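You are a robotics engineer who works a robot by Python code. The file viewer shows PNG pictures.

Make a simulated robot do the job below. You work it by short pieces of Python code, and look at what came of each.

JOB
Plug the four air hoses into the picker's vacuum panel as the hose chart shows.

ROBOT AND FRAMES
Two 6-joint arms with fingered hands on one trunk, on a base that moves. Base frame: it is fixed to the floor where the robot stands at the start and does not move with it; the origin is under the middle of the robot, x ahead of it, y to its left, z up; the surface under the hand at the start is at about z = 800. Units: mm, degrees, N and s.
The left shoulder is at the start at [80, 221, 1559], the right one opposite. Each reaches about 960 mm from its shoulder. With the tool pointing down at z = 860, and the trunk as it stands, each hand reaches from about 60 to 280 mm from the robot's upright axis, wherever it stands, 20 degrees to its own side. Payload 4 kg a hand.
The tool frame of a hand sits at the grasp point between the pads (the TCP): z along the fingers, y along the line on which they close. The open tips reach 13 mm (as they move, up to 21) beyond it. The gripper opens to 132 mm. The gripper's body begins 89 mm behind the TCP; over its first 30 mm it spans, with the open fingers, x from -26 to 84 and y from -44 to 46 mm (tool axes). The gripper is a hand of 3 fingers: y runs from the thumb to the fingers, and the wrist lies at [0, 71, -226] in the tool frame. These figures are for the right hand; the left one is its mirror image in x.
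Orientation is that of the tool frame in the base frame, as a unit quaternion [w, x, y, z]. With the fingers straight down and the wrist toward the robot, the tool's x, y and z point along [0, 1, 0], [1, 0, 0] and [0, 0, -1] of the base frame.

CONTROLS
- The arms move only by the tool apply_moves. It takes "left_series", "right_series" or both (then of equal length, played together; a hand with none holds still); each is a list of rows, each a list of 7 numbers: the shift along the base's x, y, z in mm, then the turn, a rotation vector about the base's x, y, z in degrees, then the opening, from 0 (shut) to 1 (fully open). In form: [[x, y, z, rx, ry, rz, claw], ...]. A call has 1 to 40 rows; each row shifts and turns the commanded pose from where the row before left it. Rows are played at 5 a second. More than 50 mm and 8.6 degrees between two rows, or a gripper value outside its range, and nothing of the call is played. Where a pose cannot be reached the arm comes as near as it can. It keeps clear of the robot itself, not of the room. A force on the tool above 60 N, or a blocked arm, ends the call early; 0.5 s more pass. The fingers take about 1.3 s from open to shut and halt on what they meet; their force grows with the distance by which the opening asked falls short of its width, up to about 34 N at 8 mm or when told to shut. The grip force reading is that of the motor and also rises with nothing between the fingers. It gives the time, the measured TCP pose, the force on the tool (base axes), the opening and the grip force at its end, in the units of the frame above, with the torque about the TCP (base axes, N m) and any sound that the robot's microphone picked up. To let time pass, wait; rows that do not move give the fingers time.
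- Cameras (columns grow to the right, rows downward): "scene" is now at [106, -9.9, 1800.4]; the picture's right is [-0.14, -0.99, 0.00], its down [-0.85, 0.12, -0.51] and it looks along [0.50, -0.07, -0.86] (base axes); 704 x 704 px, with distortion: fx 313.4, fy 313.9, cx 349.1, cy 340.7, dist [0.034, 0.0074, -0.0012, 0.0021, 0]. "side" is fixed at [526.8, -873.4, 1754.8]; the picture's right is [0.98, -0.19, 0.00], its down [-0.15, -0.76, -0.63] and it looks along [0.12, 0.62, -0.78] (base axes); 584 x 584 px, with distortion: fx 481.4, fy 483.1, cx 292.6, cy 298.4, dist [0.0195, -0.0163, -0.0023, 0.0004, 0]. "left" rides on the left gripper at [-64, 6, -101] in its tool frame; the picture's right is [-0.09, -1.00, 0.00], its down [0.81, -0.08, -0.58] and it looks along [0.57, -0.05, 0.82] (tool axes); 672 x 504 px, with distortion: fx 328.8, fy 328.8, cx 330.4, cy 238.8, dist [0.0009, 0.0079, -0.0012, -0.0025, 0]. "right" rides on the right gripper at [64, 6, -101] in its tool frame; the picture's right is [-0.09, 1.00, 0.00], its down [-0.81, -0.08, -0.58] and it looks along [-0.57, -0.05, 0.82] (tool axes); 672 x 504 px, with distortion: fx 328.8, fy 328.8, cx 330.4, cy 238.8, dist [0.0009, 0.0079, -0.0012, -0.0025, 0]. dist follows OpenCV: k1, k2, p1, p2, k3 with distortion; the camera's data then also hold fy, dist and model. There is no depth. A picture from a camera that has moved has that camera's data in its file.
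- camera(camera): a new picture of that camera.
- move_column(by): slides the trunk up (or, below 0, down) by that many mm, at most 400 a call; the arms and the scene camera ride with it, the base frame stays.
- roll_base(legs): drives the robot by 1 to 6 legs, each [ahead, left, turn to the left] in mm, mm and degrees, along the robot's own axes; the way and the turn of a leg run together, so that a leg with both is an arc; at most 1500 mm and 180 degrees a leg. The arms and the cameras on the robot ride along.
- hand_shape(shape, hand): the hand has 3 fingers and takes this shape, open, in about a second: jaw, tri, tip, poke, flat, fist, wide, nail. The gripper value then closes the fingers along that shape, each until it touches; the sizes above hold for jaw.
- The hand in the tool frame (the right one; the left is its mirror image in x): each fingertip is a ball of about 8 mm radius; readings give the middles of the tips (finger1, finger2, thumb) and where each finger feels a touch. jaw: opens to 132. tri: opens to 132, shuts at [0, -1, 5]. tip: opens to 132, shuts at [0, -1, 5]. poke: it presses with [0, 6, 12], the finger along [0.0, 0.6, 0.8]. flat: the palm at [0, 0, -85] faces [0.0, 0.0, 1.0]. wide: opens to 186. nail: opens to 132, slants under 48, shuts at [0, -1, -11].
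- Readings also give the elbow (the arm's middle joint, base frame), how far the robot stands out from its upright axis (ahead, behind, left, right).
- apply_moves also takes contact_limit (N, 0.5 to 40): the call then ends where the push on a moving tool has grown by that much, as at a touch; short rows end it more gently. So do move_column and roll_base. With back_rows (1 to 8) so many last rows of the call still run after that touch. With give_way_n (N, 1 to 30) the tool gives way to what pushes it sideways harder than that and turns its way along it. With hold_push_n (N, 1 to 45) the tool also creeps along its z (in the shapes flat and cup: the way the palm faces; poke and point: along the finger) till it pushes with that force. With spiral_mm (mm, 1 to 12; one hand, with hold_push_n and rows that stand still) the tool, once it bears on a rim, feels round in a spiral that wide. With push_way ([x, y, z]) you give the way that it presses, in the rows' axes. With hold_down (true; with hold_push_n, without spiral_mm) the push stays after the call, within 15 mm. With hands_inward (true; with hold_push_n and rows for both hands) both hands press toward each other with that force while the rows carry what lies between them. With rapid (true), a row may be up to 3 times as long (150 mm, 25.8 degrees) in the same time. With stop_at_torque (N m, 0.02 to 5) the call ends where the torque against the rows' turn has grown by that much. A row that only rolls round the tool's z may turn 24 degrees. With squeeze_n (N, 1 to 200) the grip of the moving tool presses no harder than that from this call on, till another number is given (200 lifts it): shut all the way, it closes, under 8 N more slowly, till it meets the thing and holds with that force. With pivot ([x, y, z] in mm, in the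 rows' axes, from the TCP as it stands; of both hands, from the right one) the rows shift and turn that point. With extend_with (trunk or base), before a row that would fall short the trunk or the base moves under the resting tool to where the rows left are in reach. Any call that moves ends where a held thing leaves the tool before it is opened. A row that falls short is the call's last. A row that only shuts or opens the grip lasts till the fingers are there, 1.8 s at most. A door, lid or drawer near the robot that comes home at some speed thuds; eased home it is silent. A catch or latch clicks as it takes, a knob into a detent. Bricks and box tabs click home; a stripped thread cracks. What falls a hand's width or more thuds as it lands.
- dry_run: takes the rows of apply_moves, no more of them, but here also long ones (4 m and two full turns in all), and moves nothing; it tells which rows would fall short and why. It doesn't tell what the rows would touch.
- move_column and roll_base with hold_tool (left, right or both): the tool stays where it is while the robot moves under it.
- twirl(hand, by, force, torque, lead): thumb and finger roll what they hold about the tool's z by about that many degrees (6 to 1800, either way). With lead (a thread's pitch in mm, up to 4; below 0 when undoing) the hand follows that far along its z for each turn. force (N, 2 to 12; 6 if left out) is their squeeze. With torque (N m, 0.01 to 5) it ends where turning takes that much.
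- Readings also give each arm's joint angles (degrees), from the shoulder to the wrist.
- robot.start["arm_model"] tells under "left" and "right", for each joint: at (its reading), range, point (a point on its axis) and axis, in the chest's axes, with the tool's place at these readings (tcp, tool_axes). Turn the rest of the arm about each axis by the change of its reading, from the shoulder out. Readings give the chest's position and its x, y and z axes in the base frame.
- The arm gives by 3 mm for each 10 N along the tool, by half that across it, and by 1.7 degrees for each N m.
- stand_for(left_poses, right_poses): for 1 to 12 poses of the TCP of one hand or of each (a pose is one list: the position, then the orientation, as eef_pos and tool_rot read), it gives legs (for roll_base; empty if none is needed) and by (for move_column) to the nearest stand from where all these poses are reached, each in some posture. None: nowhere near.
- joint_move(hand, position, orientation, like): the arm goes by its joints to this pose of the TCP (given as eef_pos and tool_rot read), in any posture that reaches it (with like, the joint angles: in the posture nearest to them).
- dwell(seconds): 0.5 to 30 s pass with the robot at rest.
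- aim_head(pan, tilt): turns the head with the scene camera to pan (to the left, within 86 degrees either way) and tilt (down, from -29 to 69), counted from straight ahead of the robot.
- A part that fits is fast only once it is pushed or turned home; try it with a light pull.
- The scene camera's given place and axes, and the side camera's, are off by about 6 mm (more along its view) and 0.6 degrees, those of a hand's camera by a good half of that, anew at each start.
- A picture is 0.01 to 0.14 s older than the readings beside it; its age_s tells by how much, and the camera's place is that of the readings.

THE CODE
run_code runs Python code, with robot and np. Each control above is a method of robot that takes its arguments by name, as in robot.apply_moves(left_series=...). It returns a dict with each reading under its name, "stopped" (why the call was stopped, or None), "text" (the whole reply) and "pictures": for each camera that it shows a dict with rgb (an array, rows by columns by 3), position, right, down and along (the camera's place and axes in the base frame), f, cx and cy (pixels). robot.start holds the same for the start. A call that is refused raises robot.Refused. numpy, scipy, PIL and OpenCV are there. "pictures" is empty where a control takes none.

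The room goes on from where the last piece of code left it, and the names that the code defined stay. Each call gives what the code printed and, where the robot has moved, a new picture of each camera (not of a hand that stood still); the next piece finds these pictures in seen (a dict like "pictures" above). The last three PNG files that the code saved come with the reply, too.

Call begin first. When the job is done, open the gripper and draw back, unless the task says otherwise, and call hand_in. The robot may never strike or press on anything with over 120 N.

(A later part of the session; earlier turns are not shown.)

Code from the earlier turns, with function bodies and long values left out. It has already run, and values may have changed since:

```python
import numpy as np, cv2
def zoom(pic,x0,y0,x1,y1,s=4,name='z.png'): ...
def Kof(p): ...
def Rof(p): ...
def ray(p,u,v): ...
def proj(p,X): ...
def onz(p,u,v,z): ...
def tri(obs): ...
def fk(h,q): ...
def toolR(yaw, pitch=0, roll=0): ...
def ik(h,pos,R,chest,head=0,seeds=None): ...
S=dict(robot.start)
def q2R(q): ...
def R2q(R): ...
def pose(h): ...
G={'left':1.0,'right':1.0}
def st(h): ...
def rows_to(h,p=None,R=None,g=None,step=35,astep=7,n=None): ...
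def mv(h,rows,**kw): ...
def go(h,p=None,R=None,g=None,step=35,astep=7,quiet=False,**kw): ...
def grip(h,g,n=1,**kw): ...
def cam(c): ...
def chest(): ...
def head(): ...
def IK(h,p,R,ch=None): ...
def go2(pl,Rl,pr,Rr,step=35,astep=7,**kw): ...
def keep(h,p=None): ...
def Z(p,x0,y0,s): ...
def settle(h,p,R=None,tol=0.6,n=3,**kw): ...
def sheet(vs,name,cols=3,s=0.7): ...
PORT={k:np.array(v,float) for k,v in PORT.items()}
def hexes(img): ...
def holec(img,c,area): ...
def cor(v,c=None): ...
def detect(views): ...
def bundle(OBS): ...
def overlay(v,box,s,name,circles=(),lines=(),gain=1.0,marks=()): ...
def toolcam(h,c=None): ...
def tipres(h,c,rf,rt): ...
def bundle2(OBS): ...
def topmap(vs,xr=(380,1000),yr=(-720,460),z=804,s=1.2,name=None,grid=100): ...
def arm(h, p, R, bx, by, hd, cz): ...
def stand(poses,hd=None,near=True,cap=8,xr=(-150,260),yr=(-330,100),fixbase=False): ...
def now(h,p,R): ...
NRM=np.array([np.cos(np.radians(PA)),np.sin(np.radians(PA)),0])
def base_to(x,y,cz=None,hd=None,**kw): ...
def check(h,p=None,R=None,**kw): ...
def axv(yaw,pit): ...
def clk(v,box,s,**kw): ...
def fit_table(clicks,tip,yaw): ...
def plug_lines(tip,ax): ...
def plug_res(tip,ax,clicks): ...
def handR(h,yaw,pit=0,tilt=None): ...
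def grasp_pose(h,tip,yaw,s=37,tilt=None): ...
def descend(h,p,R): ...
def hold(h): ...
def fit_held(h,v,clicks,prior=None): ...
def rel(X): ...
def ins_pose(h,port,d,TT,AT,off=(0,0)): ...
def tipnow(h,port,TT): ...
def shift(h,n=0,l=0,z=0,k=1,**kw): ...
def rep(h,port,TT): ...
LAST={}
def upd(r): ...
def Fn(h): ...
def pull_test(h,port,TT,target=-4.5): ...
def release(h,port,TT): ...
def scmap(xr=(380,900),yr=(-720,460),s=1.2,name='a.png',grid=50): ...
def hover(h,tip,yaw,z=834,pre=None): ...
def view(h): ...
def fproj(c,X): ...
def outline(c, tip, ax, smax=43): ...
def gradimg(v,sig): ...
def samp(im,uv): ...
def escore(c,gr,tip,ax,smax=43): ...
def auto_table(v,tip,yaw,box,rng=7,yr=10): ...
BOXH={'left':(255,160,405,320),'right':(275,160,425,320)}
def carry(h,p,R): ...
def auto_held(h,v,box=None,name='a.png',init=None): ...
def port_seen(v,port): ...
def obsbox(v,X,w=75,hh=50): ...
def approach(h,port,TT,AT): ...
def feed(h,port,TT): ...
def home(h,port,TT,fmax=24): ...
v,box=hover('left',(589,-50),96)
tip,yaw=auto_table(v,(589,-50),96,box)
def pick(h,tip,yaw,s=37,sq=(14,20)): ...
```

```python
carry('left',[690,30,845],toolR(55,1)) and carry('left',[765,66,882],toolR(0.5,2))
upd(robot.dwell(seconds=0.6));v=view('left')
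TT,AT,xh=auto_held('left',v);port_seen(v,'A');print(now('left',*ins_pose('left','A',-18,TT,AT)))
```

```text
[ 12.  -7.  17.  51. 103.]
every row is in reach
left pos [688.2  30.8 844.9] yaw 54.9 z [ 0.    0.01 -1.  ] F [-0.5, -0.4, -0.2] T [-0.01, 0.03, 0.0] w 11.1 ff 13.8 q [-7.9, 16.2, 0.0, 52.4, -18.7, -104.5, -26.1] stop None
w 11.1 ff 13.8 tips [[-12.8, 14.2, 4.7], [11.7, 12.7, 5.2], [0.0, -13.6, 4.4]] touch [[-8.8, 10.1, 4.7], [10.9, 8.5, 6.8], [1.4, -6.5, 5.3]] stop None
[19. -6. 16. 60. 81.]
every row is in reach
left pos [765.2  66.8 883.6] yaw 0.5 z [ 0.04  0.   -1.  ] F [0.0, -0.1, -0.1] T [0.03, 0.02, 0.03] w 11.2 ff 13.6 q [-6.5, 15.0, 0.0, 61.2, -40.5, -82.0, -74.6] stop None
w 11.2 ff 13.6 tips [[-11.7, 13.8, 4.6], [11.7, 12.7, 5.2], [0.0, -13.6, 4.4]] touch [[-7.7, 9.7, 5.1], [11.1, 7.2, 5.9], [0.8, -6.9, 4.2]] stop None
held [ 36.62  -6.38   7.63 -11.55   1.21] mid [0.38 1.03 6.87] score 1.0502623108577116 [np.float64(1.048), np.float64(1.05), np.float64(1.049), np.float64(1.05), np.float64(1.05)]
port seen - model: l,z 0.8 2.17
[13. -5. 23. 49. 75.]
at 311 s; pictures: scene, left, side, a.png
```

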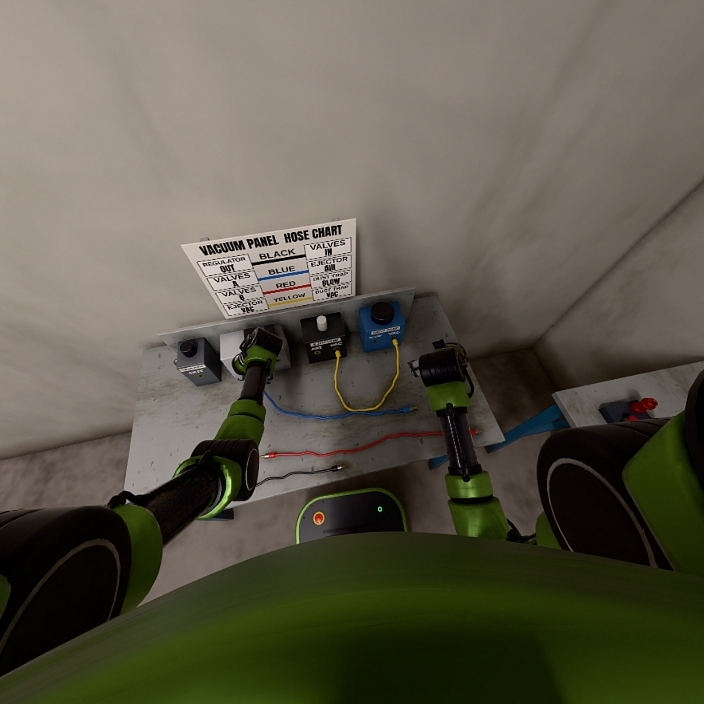

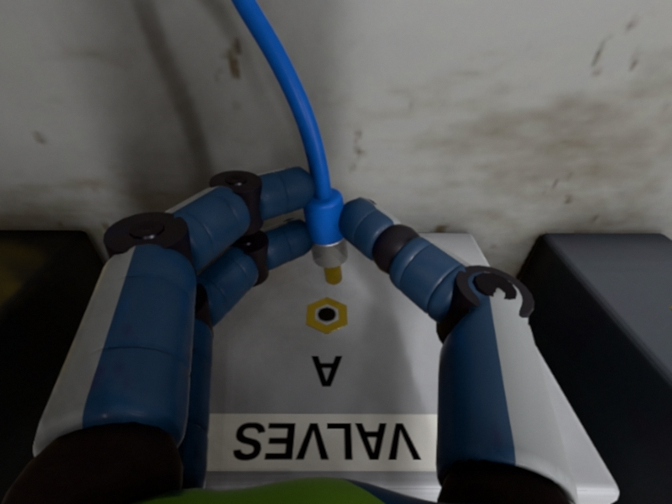

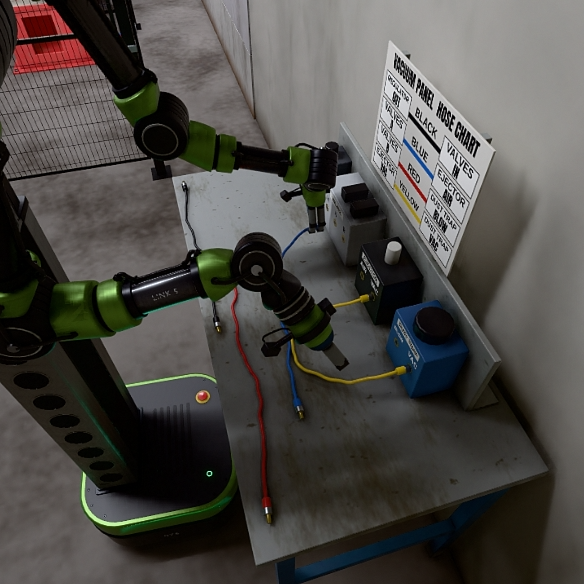

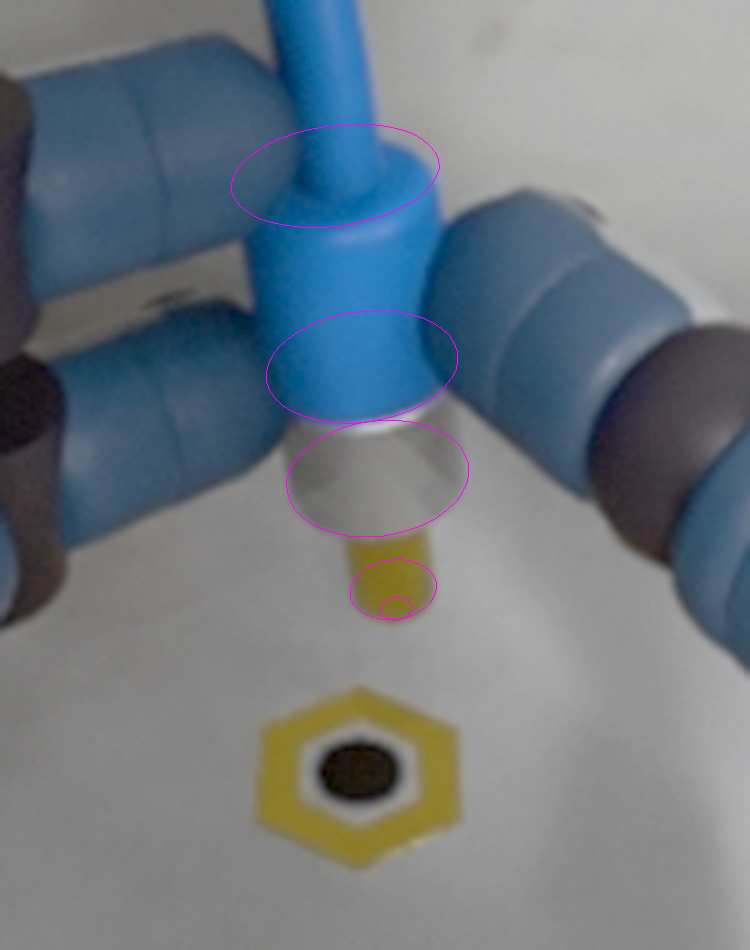

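```python
def limit_ax(AT,lim=8.5,pit=None):
    sg=np.sign(AT[0]);y=np.clip(np.degrees(np.arctan2(AT[1],abs(AT[0]))),-lim,lim);z=np.degrees(np.arctan2(AT[2],abs(AT[0])))
    z=np.clip(z,1.5,4)
    a=np.array([sg,np.tan(np.radians(y)),np.tan(np.radians(z))]);return a/np.linalg.norm(a)
def prealign(h,port,TT,AT,xh):
    p,R=ins_pose(h,port,17,TT,limit_ax(AT));go(h,p,R,step=8,astep=3,quiet=True,contact_limit=5);upd(robot.dwell(seconds=0.6))
    return auto_held(h,view(h),name='b.png',init=xh)
TT,AT,xh=prealign('left','A',TT,AT,xh)
approach('left','A',TT,limit_ax(AT))
```

```text
held [ 36.48  -6.52   6.88 -11.79   0.12] mid [0.26 1.04 6.8 ] score 0.9978903667552264 [np.float64(0.998)]
[18. -6. 17. 58. 79.] [13. -5. 23. 48. 76.]
port seen - model: l,z -0.03 1.6
port seen - model: l,z 0.76 0.49
port seen - model: l,z 1.33 0.58
port seen - model: l,z 0.67 1.09
[[5.07 1.5  1.27]
 [6.07 1.3  0.92]
 [6.57 0.93 0.16]
 [5.38 0.51 1.12]]
tip n,l,z [-5.47  0.27  0.13] F n,l,z [-0.31 -0.07 -0.4 ] T [0.04, 0.05, 0.03] w 10.4 ff 13.9 | None []
at 320 s; pictures: scene, left, side, b.png, a.png
```

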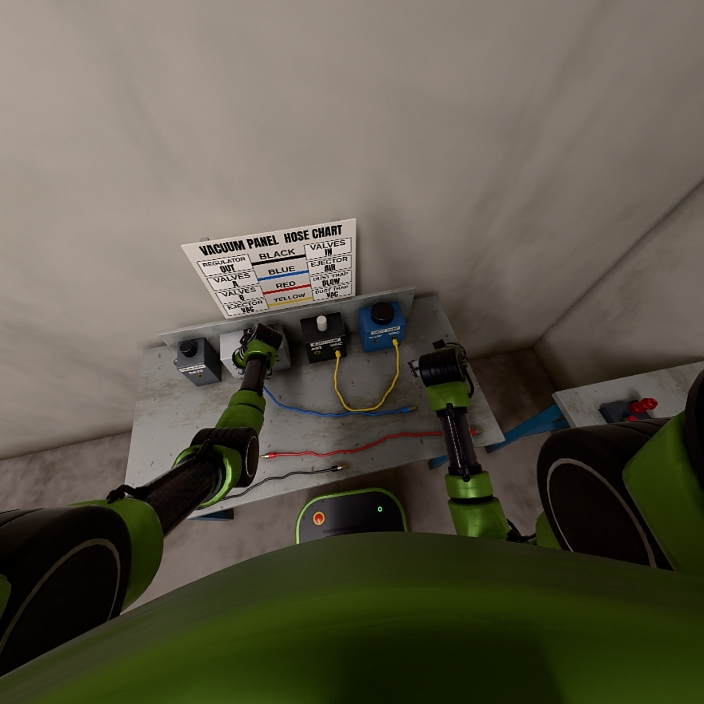

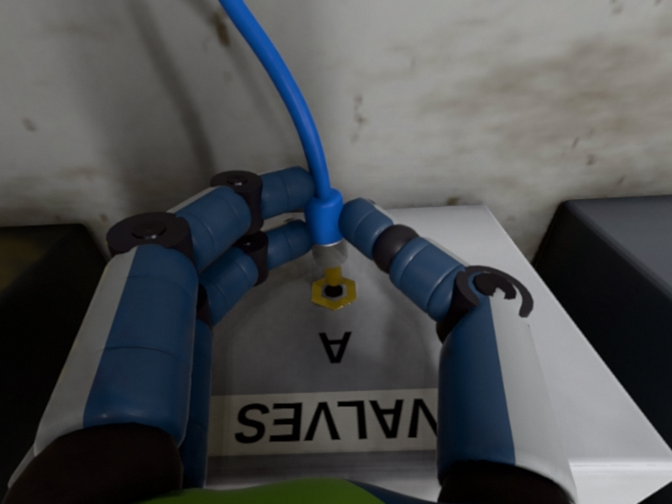

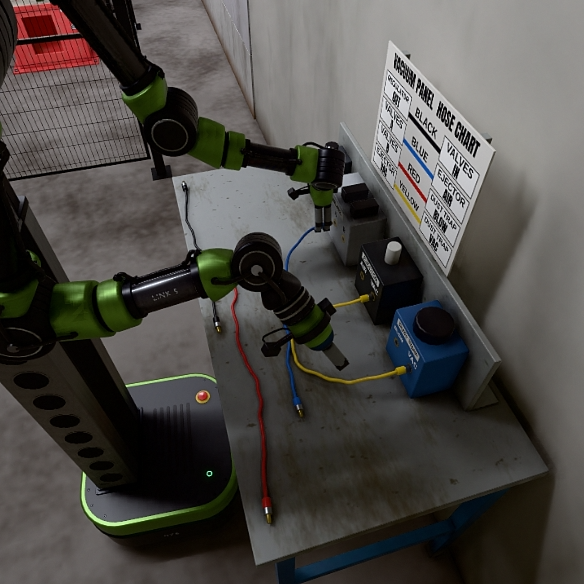

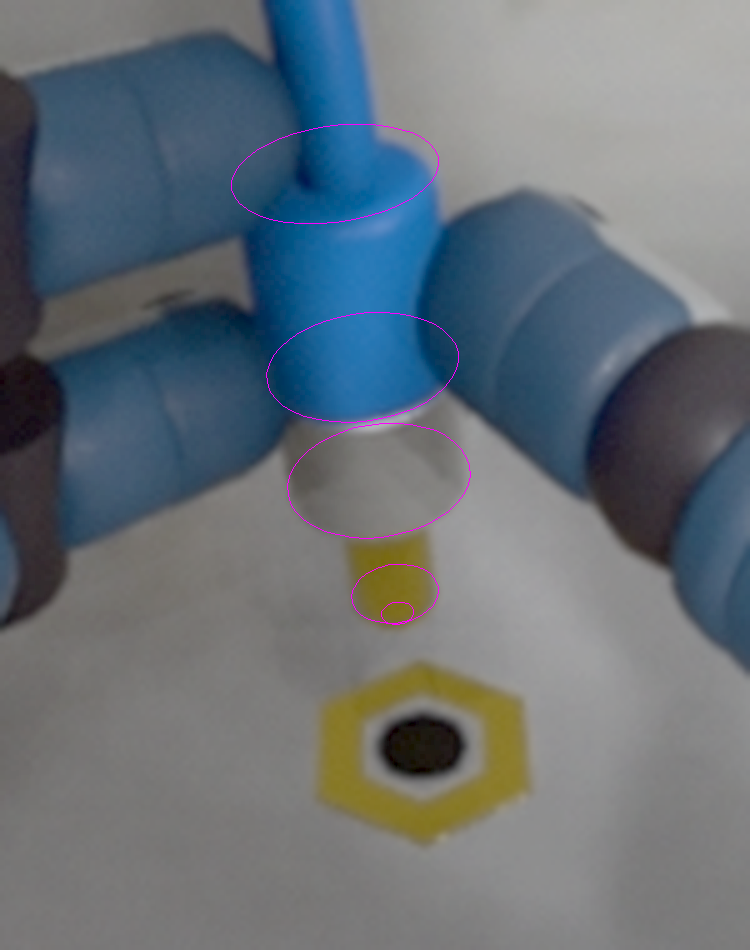

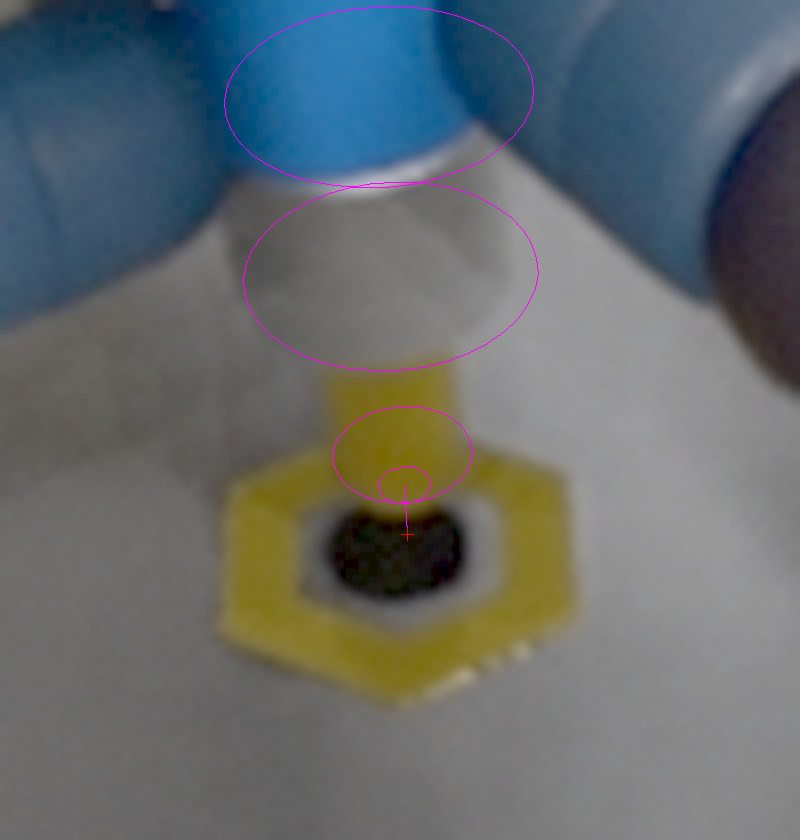

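```python
def home(h,port,TT,fmax=24):
    snapped=False;after=0
    for i in range(14):
        shift(h,2,k=2,contact_limit=12);rep(h,port,TT)
        if snapped: after+=1
        if 'snap' in str(LAST.get('heard','')): snapped=True
        if S['stopped'] or Fn(h)>fmax or (snapped and (Fn(h)>13.5 or after>=1)) or S[h+'_grip_width']<8: break
    upd(robot.dwell(seconds=0.5));rep(h,port,TT);hold(h)
    if 'snap' in str(LAST.get('heard','')): snapped=True
    v=view(h);overlay(v,BOXH[h],5,'a.png',gain=2.0);print('SNAPPED',snapped);return snapped
feed('left','A',TT)
if tipnow('left','A',TT)[0]>5.5: ok=home('left','A',TT)
```

```text
tip n,l,z [-1.53 -0.63  0.63] F n,l,z [0.09 0.9  0.6 ] T [0.05, -0.01, -0.02] w 10.4 ff 14.0 | None []
tip n,l,z [ 0.86 -0.77 -0.57] F n,l,z [ 1.1  -0.01 -1.1 ] T [-0.01, -0.04, 0.02] w 10.4 ff 13.4 | None []
tip n,l,z [ 3.99 -0.68 -0.27] F n,l,z [-0.71 -0.03 -0.2 ] T [-0.01, 0.0, 0.02] w 10.3 ff 13.9 | None []
tip n,l,z [ 5.78  1.43 -2.35] F n,l,z [-4.43 -0.06  1.  ] T [-0.03, -0.01, 0.0] w 10.7 ff 19.7 | None []
tip n,l,z [ 6.62  0.77 -2.32] F n,l,z [-8.22  0.22  2.5 ] T [0.01, 0.01, 0.01] w 10.6 ff 19.8 | None []
tip n,l,z [ 6.71  0.74 -2.42] F n,l,z [-8.13  0.11  2.4 ] T [-0.03, 0.04, 0.03] w 10.6 ff 19.8 | None []
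w 10.6 ff 19.8 tips [[-12.2, 13.2, 4.6], [12.4, 13.1, 5.4], [0.1, -11.3, 2.6]] touch [[-6.8, 11.8, 5.5], [10.5, 8.1, 6.4], [1.4, -5.2, 4.7]] stop None
tip n,l,z [ 7.09  0.52 -2.29] F n,l,z [-9.76  0.87  1.9 ] T [-0.01, 0.0, -0.01] w 10.6 ff 20.4 | None []
tip n,l,z [ 9.67  0.19 -1.29] F n,l,z [-8.84  1.08  2.5 ] T [0.02, 0.01, -0.05] w 10.6 ff 20.0 | None []
tip n,l,z [ 9.78  0.38 -1.57] F n,l,z [-12.44   1.24   3.4 ] T [0.0, 0.04, -0.02] w 10.7 ff 20.0 | None []
tip n,l,z [ 9.87  0.37 -1.84] F n,l,z [-14.72   0.56   3.9 ] T [0.01, 0.06, -0.07] w 10.7 ff 20.2 | None []
tip n,l,z [10.04  0.26 -1.81] F n,l,z [-17.42   0.63   4.  ] T [0.02, 0.08, -0.06] w 10.7 ff 19.6 | None []
tip n,l,z [11.36  0.44 -1.18] F n,l,z [-20.96   0.48   3.7 ] T [-0.01, 0.14, -0.1] w 10.6 ff 19.8 | None []
tip n,l,z [11.53  0.32 -1.45] F n,l,z [-25.4    2.23   4.8 ] T [0.0, 0.11, -0.14] w 10.7 ff 20.3 | None []
tip n,l,z [11.61  0.23 -1.51] F n,l,z [-25.4    2.23   4.7 ] T [0.02, 0.12, -0.1] w 10.7 ff 20.2 | None []
w 10.7 ff 20.2 tips [[-12.9, 14.6, 4.9], [12.4, 13.1, 5.4], [0.1, -11.3, 2.6]] touch [[-7.2, 11.9, 4.9], [10.4, 7.7, 5.5], [0.6, -6.1, 5.1]] stop None
SNAPPED False
at 332 s; pictures: scene, left, side, b.png, a.png
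```

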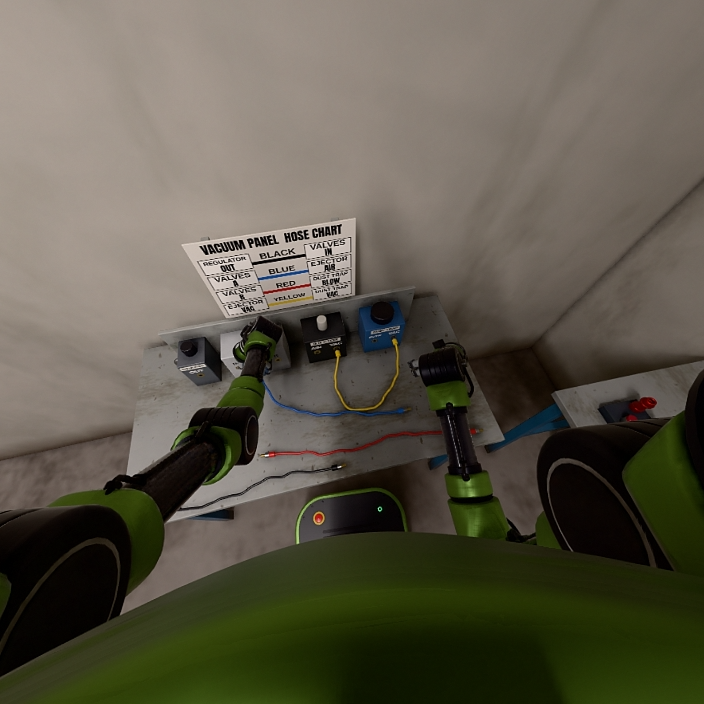

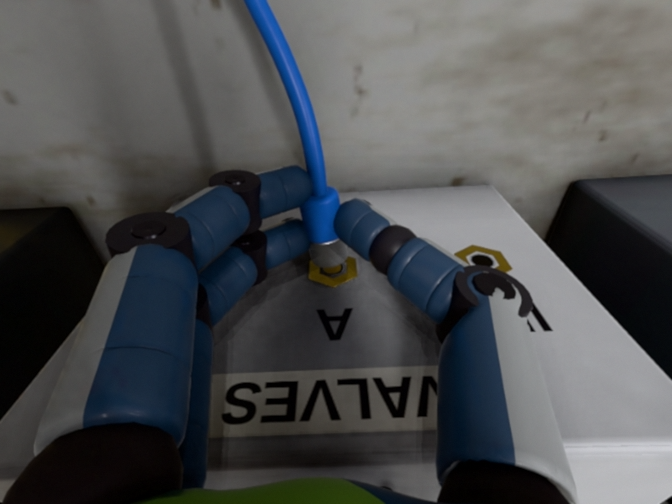

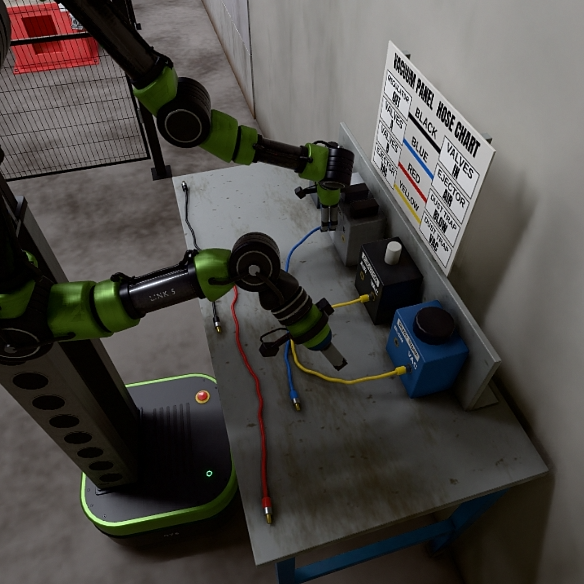

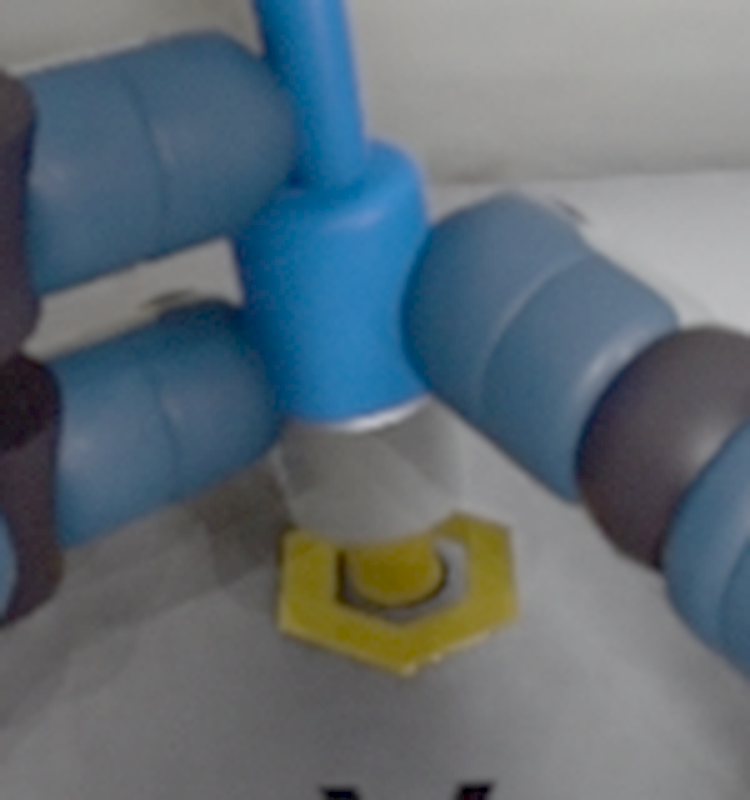

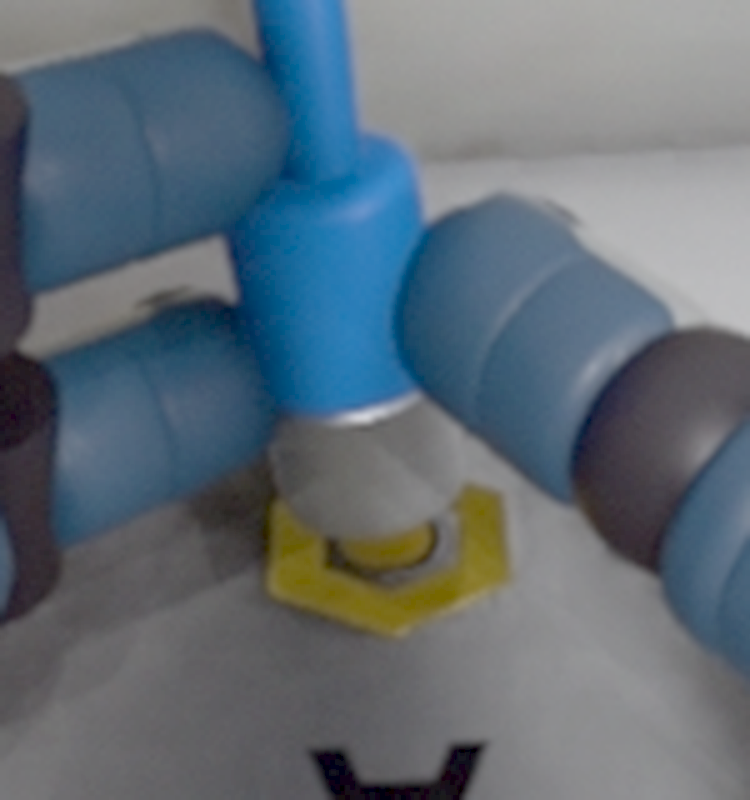

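```python
h='left';port='A'
shift(h,-10,k=4);upd(robot.dwell(seconds=0.5));rep(h,port,TT)
def turn_at(h,port,rv,k=3):
    pv=PORT[port]+3*NRM-pose(h)[0];rv=np.array(rv,float)/k
    mv(h,[[0,0,0,*map(float,rv),G[h]]]*k,pivot=[float(x) for x in pv]);upd(robot.dwell(seconds=0.5))
turn_at(h,port,[0,0,-4.5]);rep(h,port,TT);st(h)
ok=home(h,port,TT,fmax=20)
```

```text
tip n,l,z [11.09  0.45 -0.67] F n,l,z [-11.21   1.42   1.  ] T [0.02, 0.05, -0.03] w 10.6 ff 19.9 | None []
tip n,l,z [11.46 -1.6  -0.93] F n,l,z [-8.51  2.36  1.7 ] T [0.04, 0.04, 0.02] w 10.3 ff 20.1 | None []
left pos [799.6  69.5 881. ] yaw -7.6 z [ 0.02  0.   -1.  ] F [-8.7, 1.5, 1.7] T [0.04, 0.04, 0.02] w 10.3 ff 20.1 q [-5.6, 20.8, 0.0, 52.1, -42.0, -74.7, -79.7] stop None
tip n,l,z [11.6  -1.21 -1.33] F n,l,z [-9.61  0.36  2.  ] T [-0.01, 0.02, 0.0] w 10.3 ff 19.6 | None []
tip n,l,z [11.81 -0.88 -1.6 ] F n,l,z [-11.57  -0.15   1.9 ] T [0.02, 0.02, -0.01] w 10.4 ff 20.4 | None []
tip n,l,z [12.37 -0.23 -0.58] F n,l,z [-14.98   2.     3.4 ] T [0.0, 0.05, -0.07] w 10.4 ff 20.0 | None []
tip n,l,z [12.36  0.64 -2.47] F n,l,z [-17.35   1.33   4.  ] T [0.01, 0.06, -0.1] w 10.4 ff 20.2 | None []
>> heard: snap
tip n,l,z [18.02  0.06 -1.75] F n,l,z [-14.79   0.87   5.1 ] T [-0.02, 0.08, -0.05] w 10.4 ff 20.0 | None [('heard', 'snap')]
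tip n,l,z [18.03  0.06 -1.58] F n,l,z [-14.43   0.44   4.7 ] T [-0.03, 0.07, -0.09] w 10.4 ff 19.5 | None []
w 10.4 ff 19.5 tips [[-12.0, 15.7, 4.2], [11.3, 12.9, 6.1], [0.0, -11.5, 1.7]] touch [[-7.6, 13.3, 4.6], [9.8, 8.5, 5.7], [1.0, -4.8, 4.8]] stop None
SNAPPED True
at 341 s; pictures: scene, left, side, a.png
```

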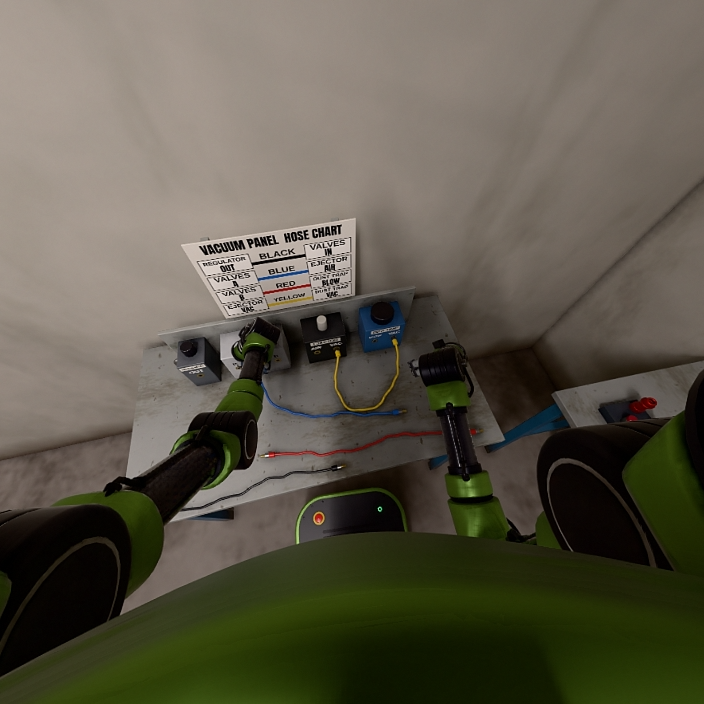

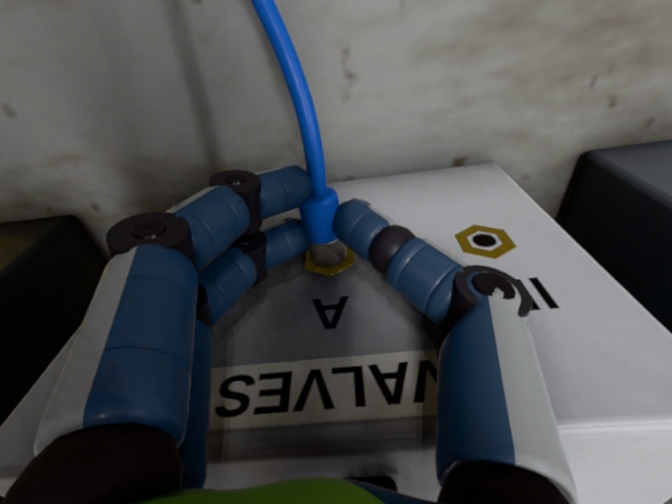

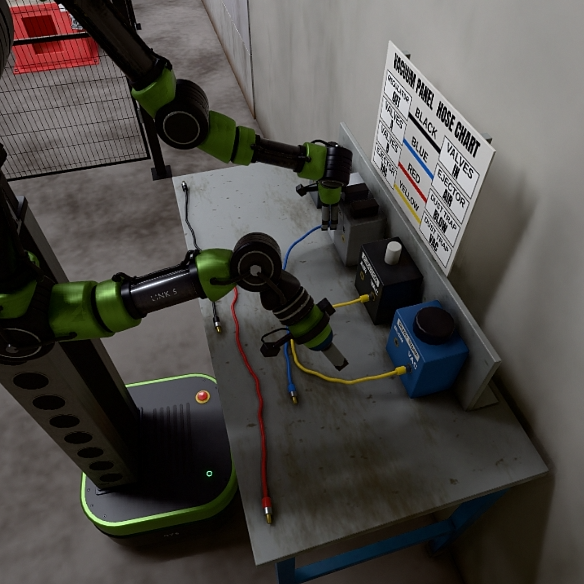

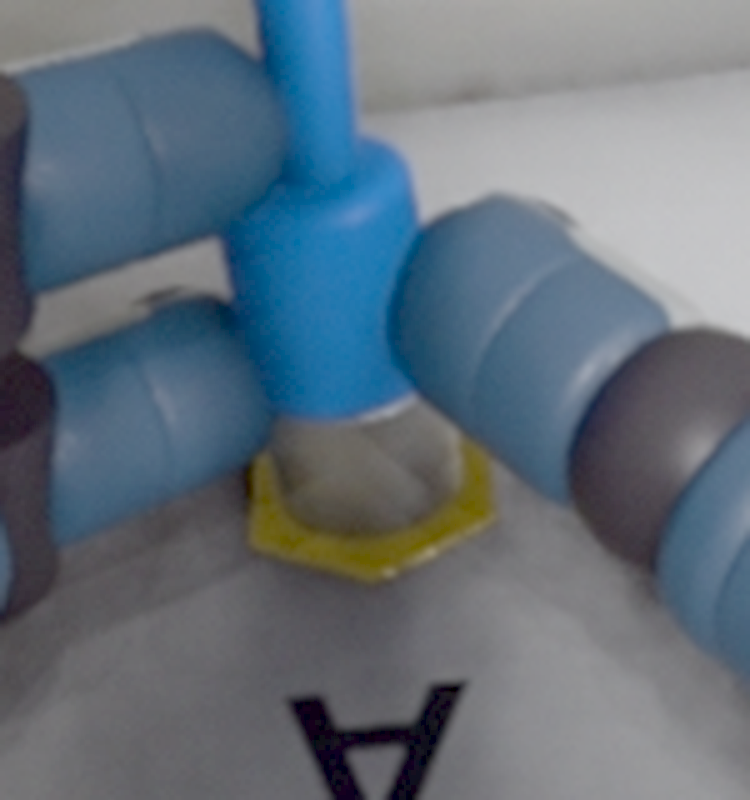

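```python
def pull_test(h,port,TT,target=-4.5):
    n0=tipnow(h,port,TT)[0]
    for i in range(7):
        F=Fn(h)
        if F<target+1: break
        d=float(np.clip((F-target)/2.2,1,5));shift(h,-d,k=2);upd(robot.dwell(seconds=0.5));rep(h,port,TT)
        if tipnow(h,port,TT)[0]<n0-3.5 or S[h+'_finger_force']<7: print('grip slips or plug moves');break
def release(h,port,TT):
    shift(h,4,k=2);upd(robot.dwell(seconds=0.5));rep(h,port,TT)
    F=Fn(h)
    if F>2: shift(h,-float(np.clip((F-1)/1.8,0,6)),k=2);rep(h,port,TT)
    grip(h,0.22,2);st(h)
    shift(h,-12,0,22,k=3,contact_limit=6);shift(h,-40,0,10,k=3);upd(robot.dwell(seconds=0.5));st(h)
    v=view(h);overlay(v,obsbox(v,PORT[port]-15*NRM,45,45),8,'b.png',gain=2.0,lines=plug_lines(PORT[port]+16*NRM,NRM))
pull_test('left','A',TT);release('left','A',TT)
go('left',[660,150,950],toolR(5,20),quiet=True)
scmap((450,900),(-600,200),1.7)
```

```text
tip n,l,z [16.54 -0.97 -1.  ] F n,l,z [-8.64  0.06  1.8 ] T [-0.02, 0.03, -0.05] w 10.3 ff 19.9 | None []
tip n,l,z [15.91 -0.93  0.85] F n,l,z [ 2.97  1.61 -0.9 ] T [-0.01, -0.02, 0.05] w 11.0 ff 20.4 | None []
tip n,l,z [15.69 -1.1   1.25] F n,l,z [ 4.6   1.75 -0.6 ] T [0.04, -0.03, 0.04] w 10.8 ff 20.6 | None []
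tip n,l,z [16.03 -0.43  0.7 ] F n,l,z [-2.04 -0.3   2.6 ] T [-0.01, -0.02, -0.03] w 10.5 ff 20.0 | None []
tip n,l,z [16.11 -0.67  0.6 ] F n,l,z [-2.42  0.94  1.1 ] T [0.02, -0.01, 0.01] w 10.6 ff 20.3 | None []
left pos [806.4  71.8 880.7] yaw -7.5 z [ 0.03  0.   -1.  ] F [-1.2, -0.5, 0.6] T [0.0, -0.02, 0.04] w 30.9 ff 0.0 q [-5.5, 21.6, 0.0, 51.1, -42.1, -74.1, -79.2] stop None
left pos [754.3  66.3 910.1] yaw -7.6 z [ 0.03  0.   -1.  ] F [0.5, 0.0, 0.6] T [-0.02, -0.02, -0.04] w 29.9 ff 0.1 q [-6.9, 10.0, 0.0, 72.8, -40.7, -82.6, -85.1] stop None
at 354 s; pictures: scene, left, side, b.png, a.png
```

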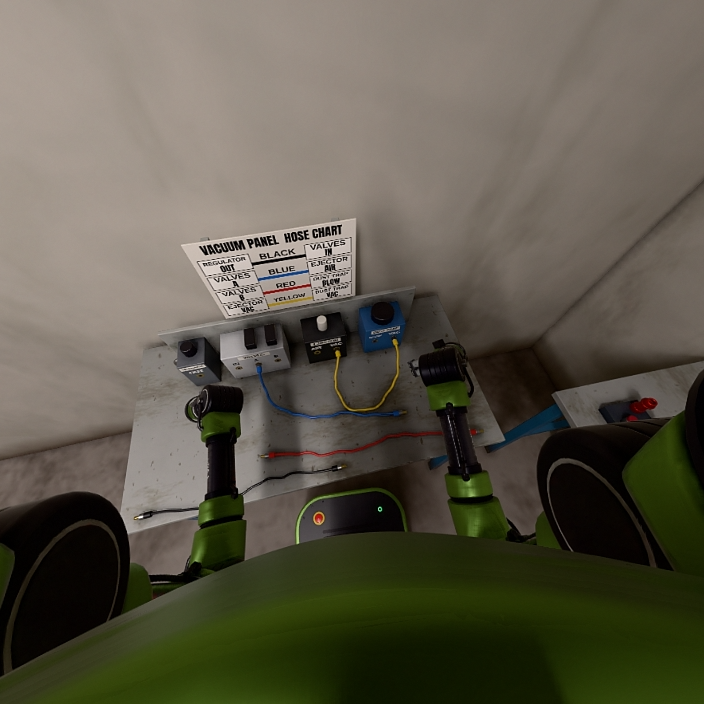

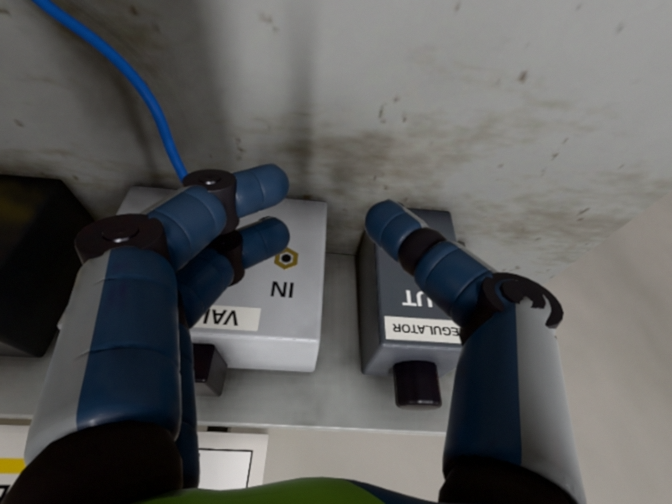

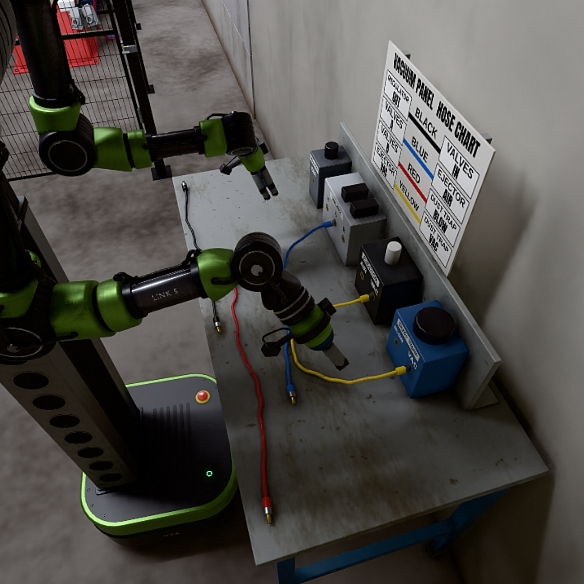

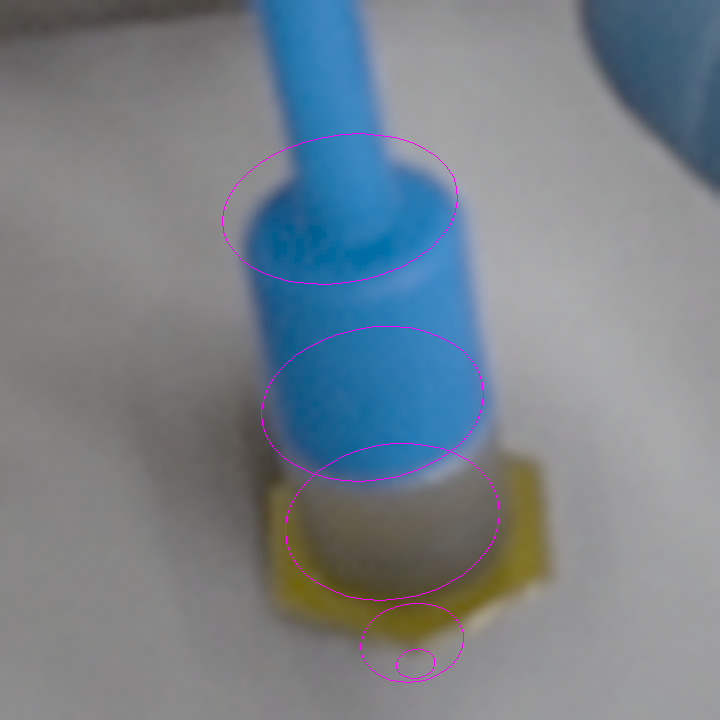

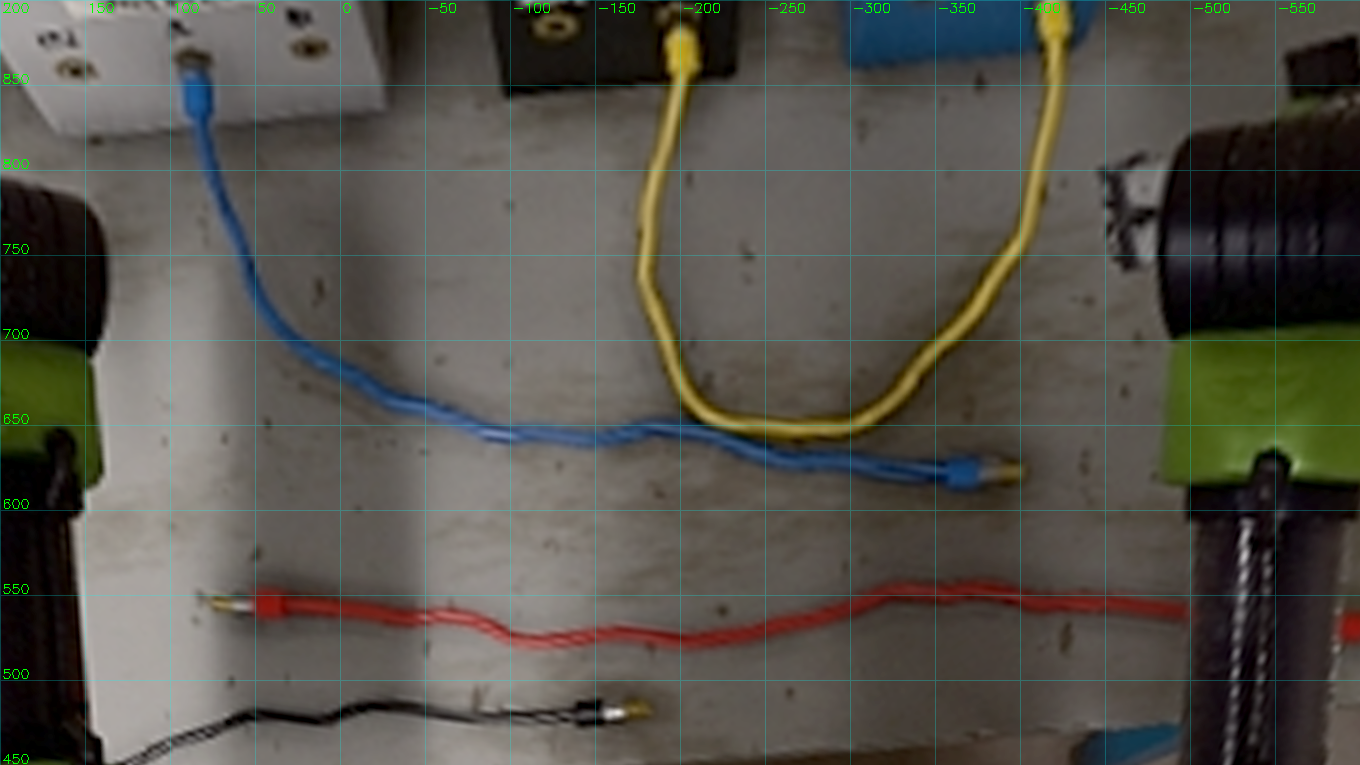

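```python
pk=('right',[623,-367,834],toolR(90,-1));ins=('right',PORT['AIR']-21*NRM+[0,0,7],toolR(194,-2))
stand([pk],xr=(-150,240));stand([ins],xr=(-150,240),cap=12);stand([pk,ins],xr=(-150,240));stand([pk,ins,('right',[700,-250,860],toolR(140,-1))],xr=(-150,240))
```

```text
stand 190.0 -200.0 0.3 1580.0 margin 8.1 [[8.0, 7.0, 14.0, 54.0, 107.0]]
stand 220.0 -180.0 0.3 1440.0 margin 12.3 [[12.0, 34.0, 39.0, 47.0, 98.0]]
stand 230.0 -10.0 0.3 1580.0 margin 8.5 [[9.0, -19.0, 10.0, 59.0, 106.0], [9.0, 18.0, 29.0, 39.0, 75.0]]
stand 230.0 -10.0 0.3 1580.0 margin 8.5 [[9.0, -19.0, 10.0, 59.0, 106.0], [9.0, 18.0, 29.0, 39.0, 75.0], [14.0, 5.0, 13.0, 60.0, 101.0]]
at 354 s; pictures: none, as the robot has not moved
```

```python
base_to(228,-12,1580);st('left');st('right')
go('right',[650,-340,900],toolR(165,-10),quiet=True)
v,box=hover('right',(623,-403),-90)
tip,yaw=auto_table(v,(623,-403),-90,box)
```

```text
base [227.4, -8.2, 0.2] [230.0, -4.9, 1579.7] None
left pos [663.  323.2 954.4] yaw 5.5 z [ 0.34  0.03 -0.94] F [0.1, 0.8, 0.6] T [-0.02, -0.02, 0.01] w 29.9 ff 0.0 q [5.4, -14.2, 0.0, 103.8, -41.6, -74.0, -76.9] stop None
right pos [ 687.9 -256.5 1048.7] yaw -159.9 z [ 0.4   0.14 -0.91] F [-0.1, -0.1, 0.1] T [0.0, 0.02, 0.01] w 38.7 ff 0.0 q [-0.1, -17.8, 0.0, 121.2, -32.2, -69.9, -98.2] stop None
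every row is in reach
every row is in reach
right pos [ 621.7 -367.1  835.4] yaw 90.0 z [-0.01 -0.02 -1.  ] F [-0.2, 0.0, 0.4] T [0.01, 0.01, 0.03] w 37.1 ff 0.1 q [20.1, 9.1, 0.0, 60.7, -14.2, -107.7, -18.8] stop None
plug [ 623.35 -402.82  -88.74] score 1.1567874682970838
at 362 s; pictures: scene, right, left, side, a.png
```

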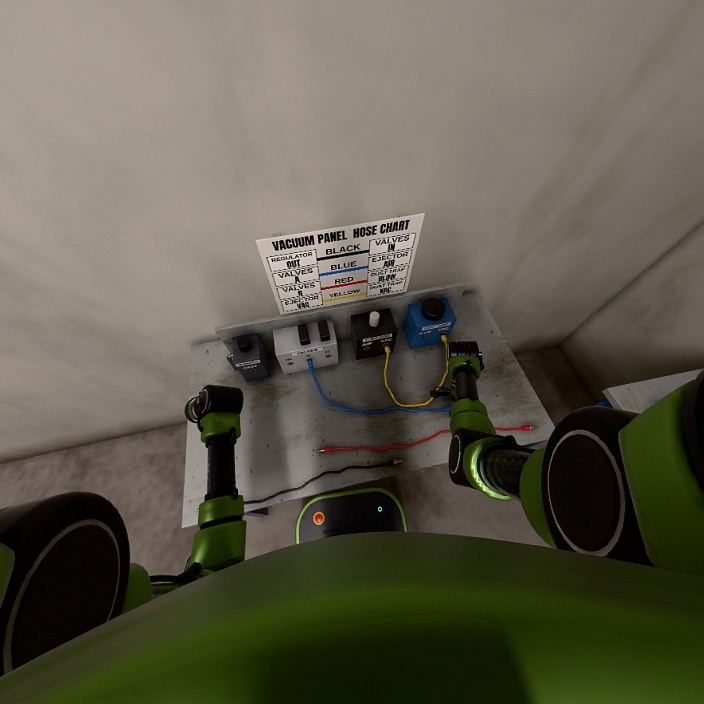

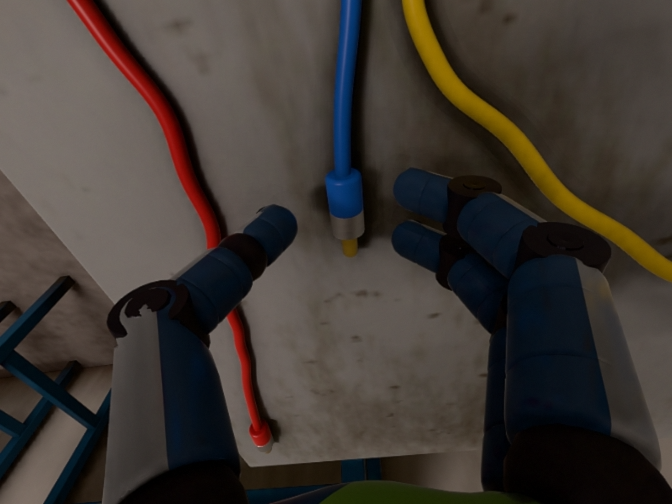

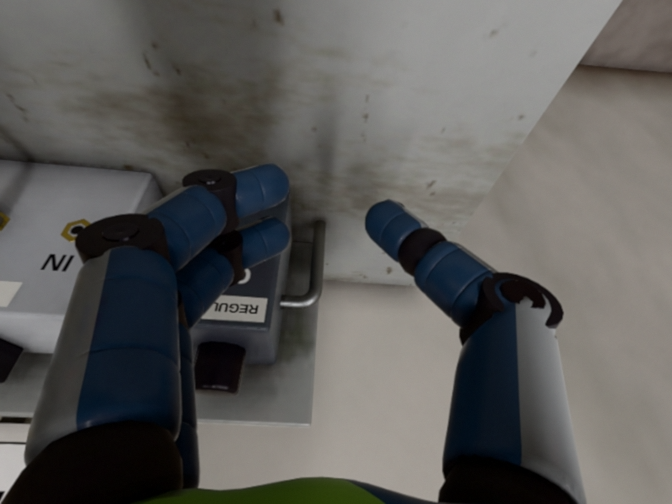

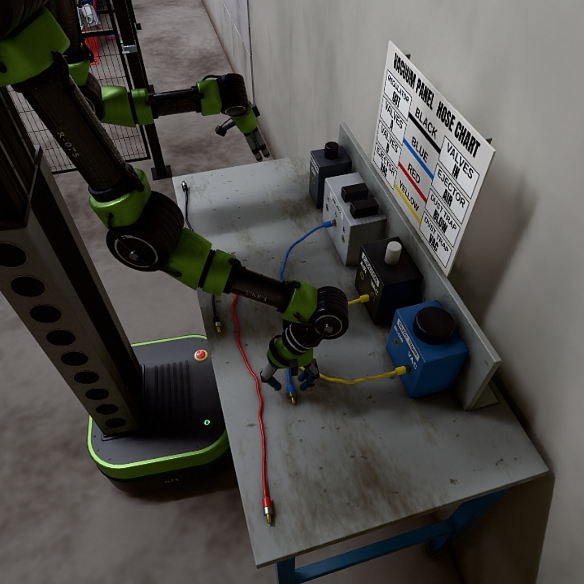

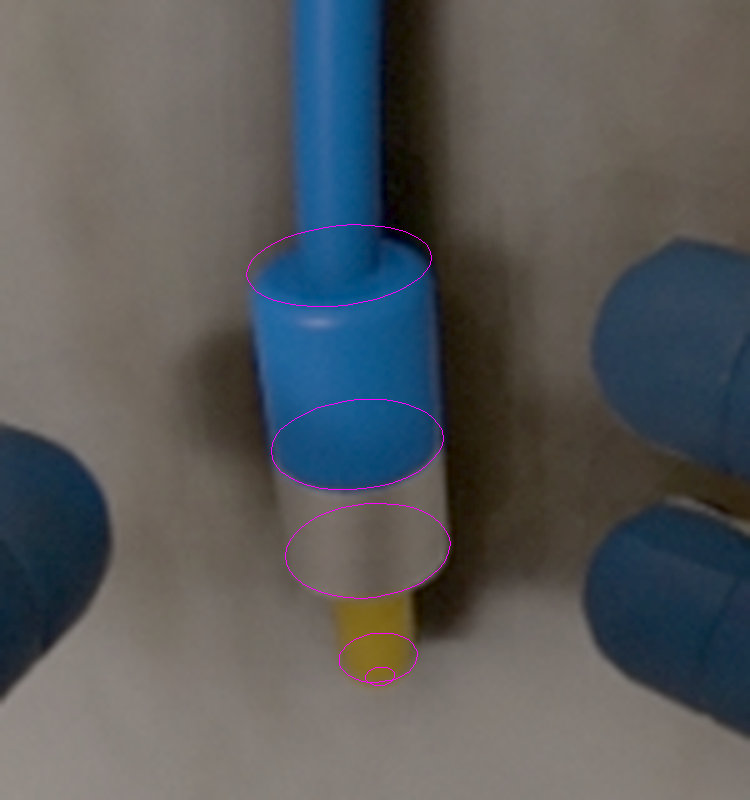

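```python
res=pick('right',tip,yaw,s=36)
```

```text
right pos [ 619.2 -367.5  815.5] yaw 91.1 z [ 0.   -0.02 -1.  ] F [-0.7, 0.1, 5.0] T [-0.01, 0.05, 0.03] w 31.2 ff 0.0 q [20.2, 10.9, 0.0, 54.3, -14.0, -102.7, -18.9] stop None
plug [ 621.42 -404.68  -88.61] score 1.1847426925300408
err [-1.13  1.32  0.02]
right pos [ 622.6 -367.6  814.8] yaw 91.1 z [ 0.   -0.02 -1.  ] F [-1.5, 0.1, 3.9] T [0.03, 0.05, 0.01] w 32.0 ff 0.0 q [20.2, 11.3, 0.0, 53.7, -14.0, -102.5, -18.8] stop None
plug [ 622.54 -404.45  -88.52] score 1.2059800423057074
err [-0.76 -1.    0.01]
right pos [ 620.8 -368.9  815. ] yaw 91.1 z [ 0.   -0.02 -1.  ] F [-0.1, 0.7, 5.3] T [0.06, 0.02, 0.01] w 32.5 ff 0.0 q [20.3, 11.1, 0.0, 54.0, -14.2, -102.5, -19.0] stop None
plug [ 622.55 -404.74  -88.6 ] score 1.1899107670859608
err [ 0.21  0.87 -0.  ]
right pos [ 623.2 -368.7  813.9] yaw 91.1 z [ 0.   -0.02 -1.  ] F [-0.1, 0.1, 3.2] T [0.02, -0.01, 0.0] w 13.9 ff 10.2 q [20.3, 11.2, 0.0, 53.9, -14.1, -102.4, -18.9] stop None
w 13.9 ff 10.2 tips [[12.1, 14.2, 5.0], [-11.8, 14.3, 4.5], [-0.7, -13.8, 3.1]] touch [[11.9, 8.6, 8.4], [-11.1, 8.2, 8.4], [-0.1, -7.7, 5.2]] stop None
w 13.1 ff 10.0 tips [[12.1, 14.2, 5.0], [-11.8, 14.3, 4.5], [-0.7, -13.8, 3.1]] touch [[10.9, 8.2, 6.5], [-11.3, 7.6, 6.2], [0.1, -8.0, 4.8]] stop None
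right pos [ 620.8 -367.9  826.2] yaw 91.1 z [ 0.   -0.02 -1.  ] F [0.0, 0.7, -1.1] T [0.0, -0.01, -0.01] w 12.2 ff 19.8 q [20.4, 9.7, 0.0, 58.2, -14.3, -105.2, -19.7] stop None
w 12.2 ff 19.8 tips [[12.1, 14.2, 5.0], [-12.6, 13.2, 4.9], [0.1, -13.4, 3.2]] touch [[10.6, 8.8, 6.0], [-11.3, 7.4, 5.6], [0.6, -7.0, 5.1]] stop None
held [35.33 -0.63  6.87 -1.63  0.89] mid [1.65 0.42 6.29] score 0.89803347418998 [np.float64(0.898), np.float64(0.898), np.float64(0.898), np.float64(0.898), np.float64(0.897)]
at 376 s; pictures: scene, right, side, a.png, b.png
```

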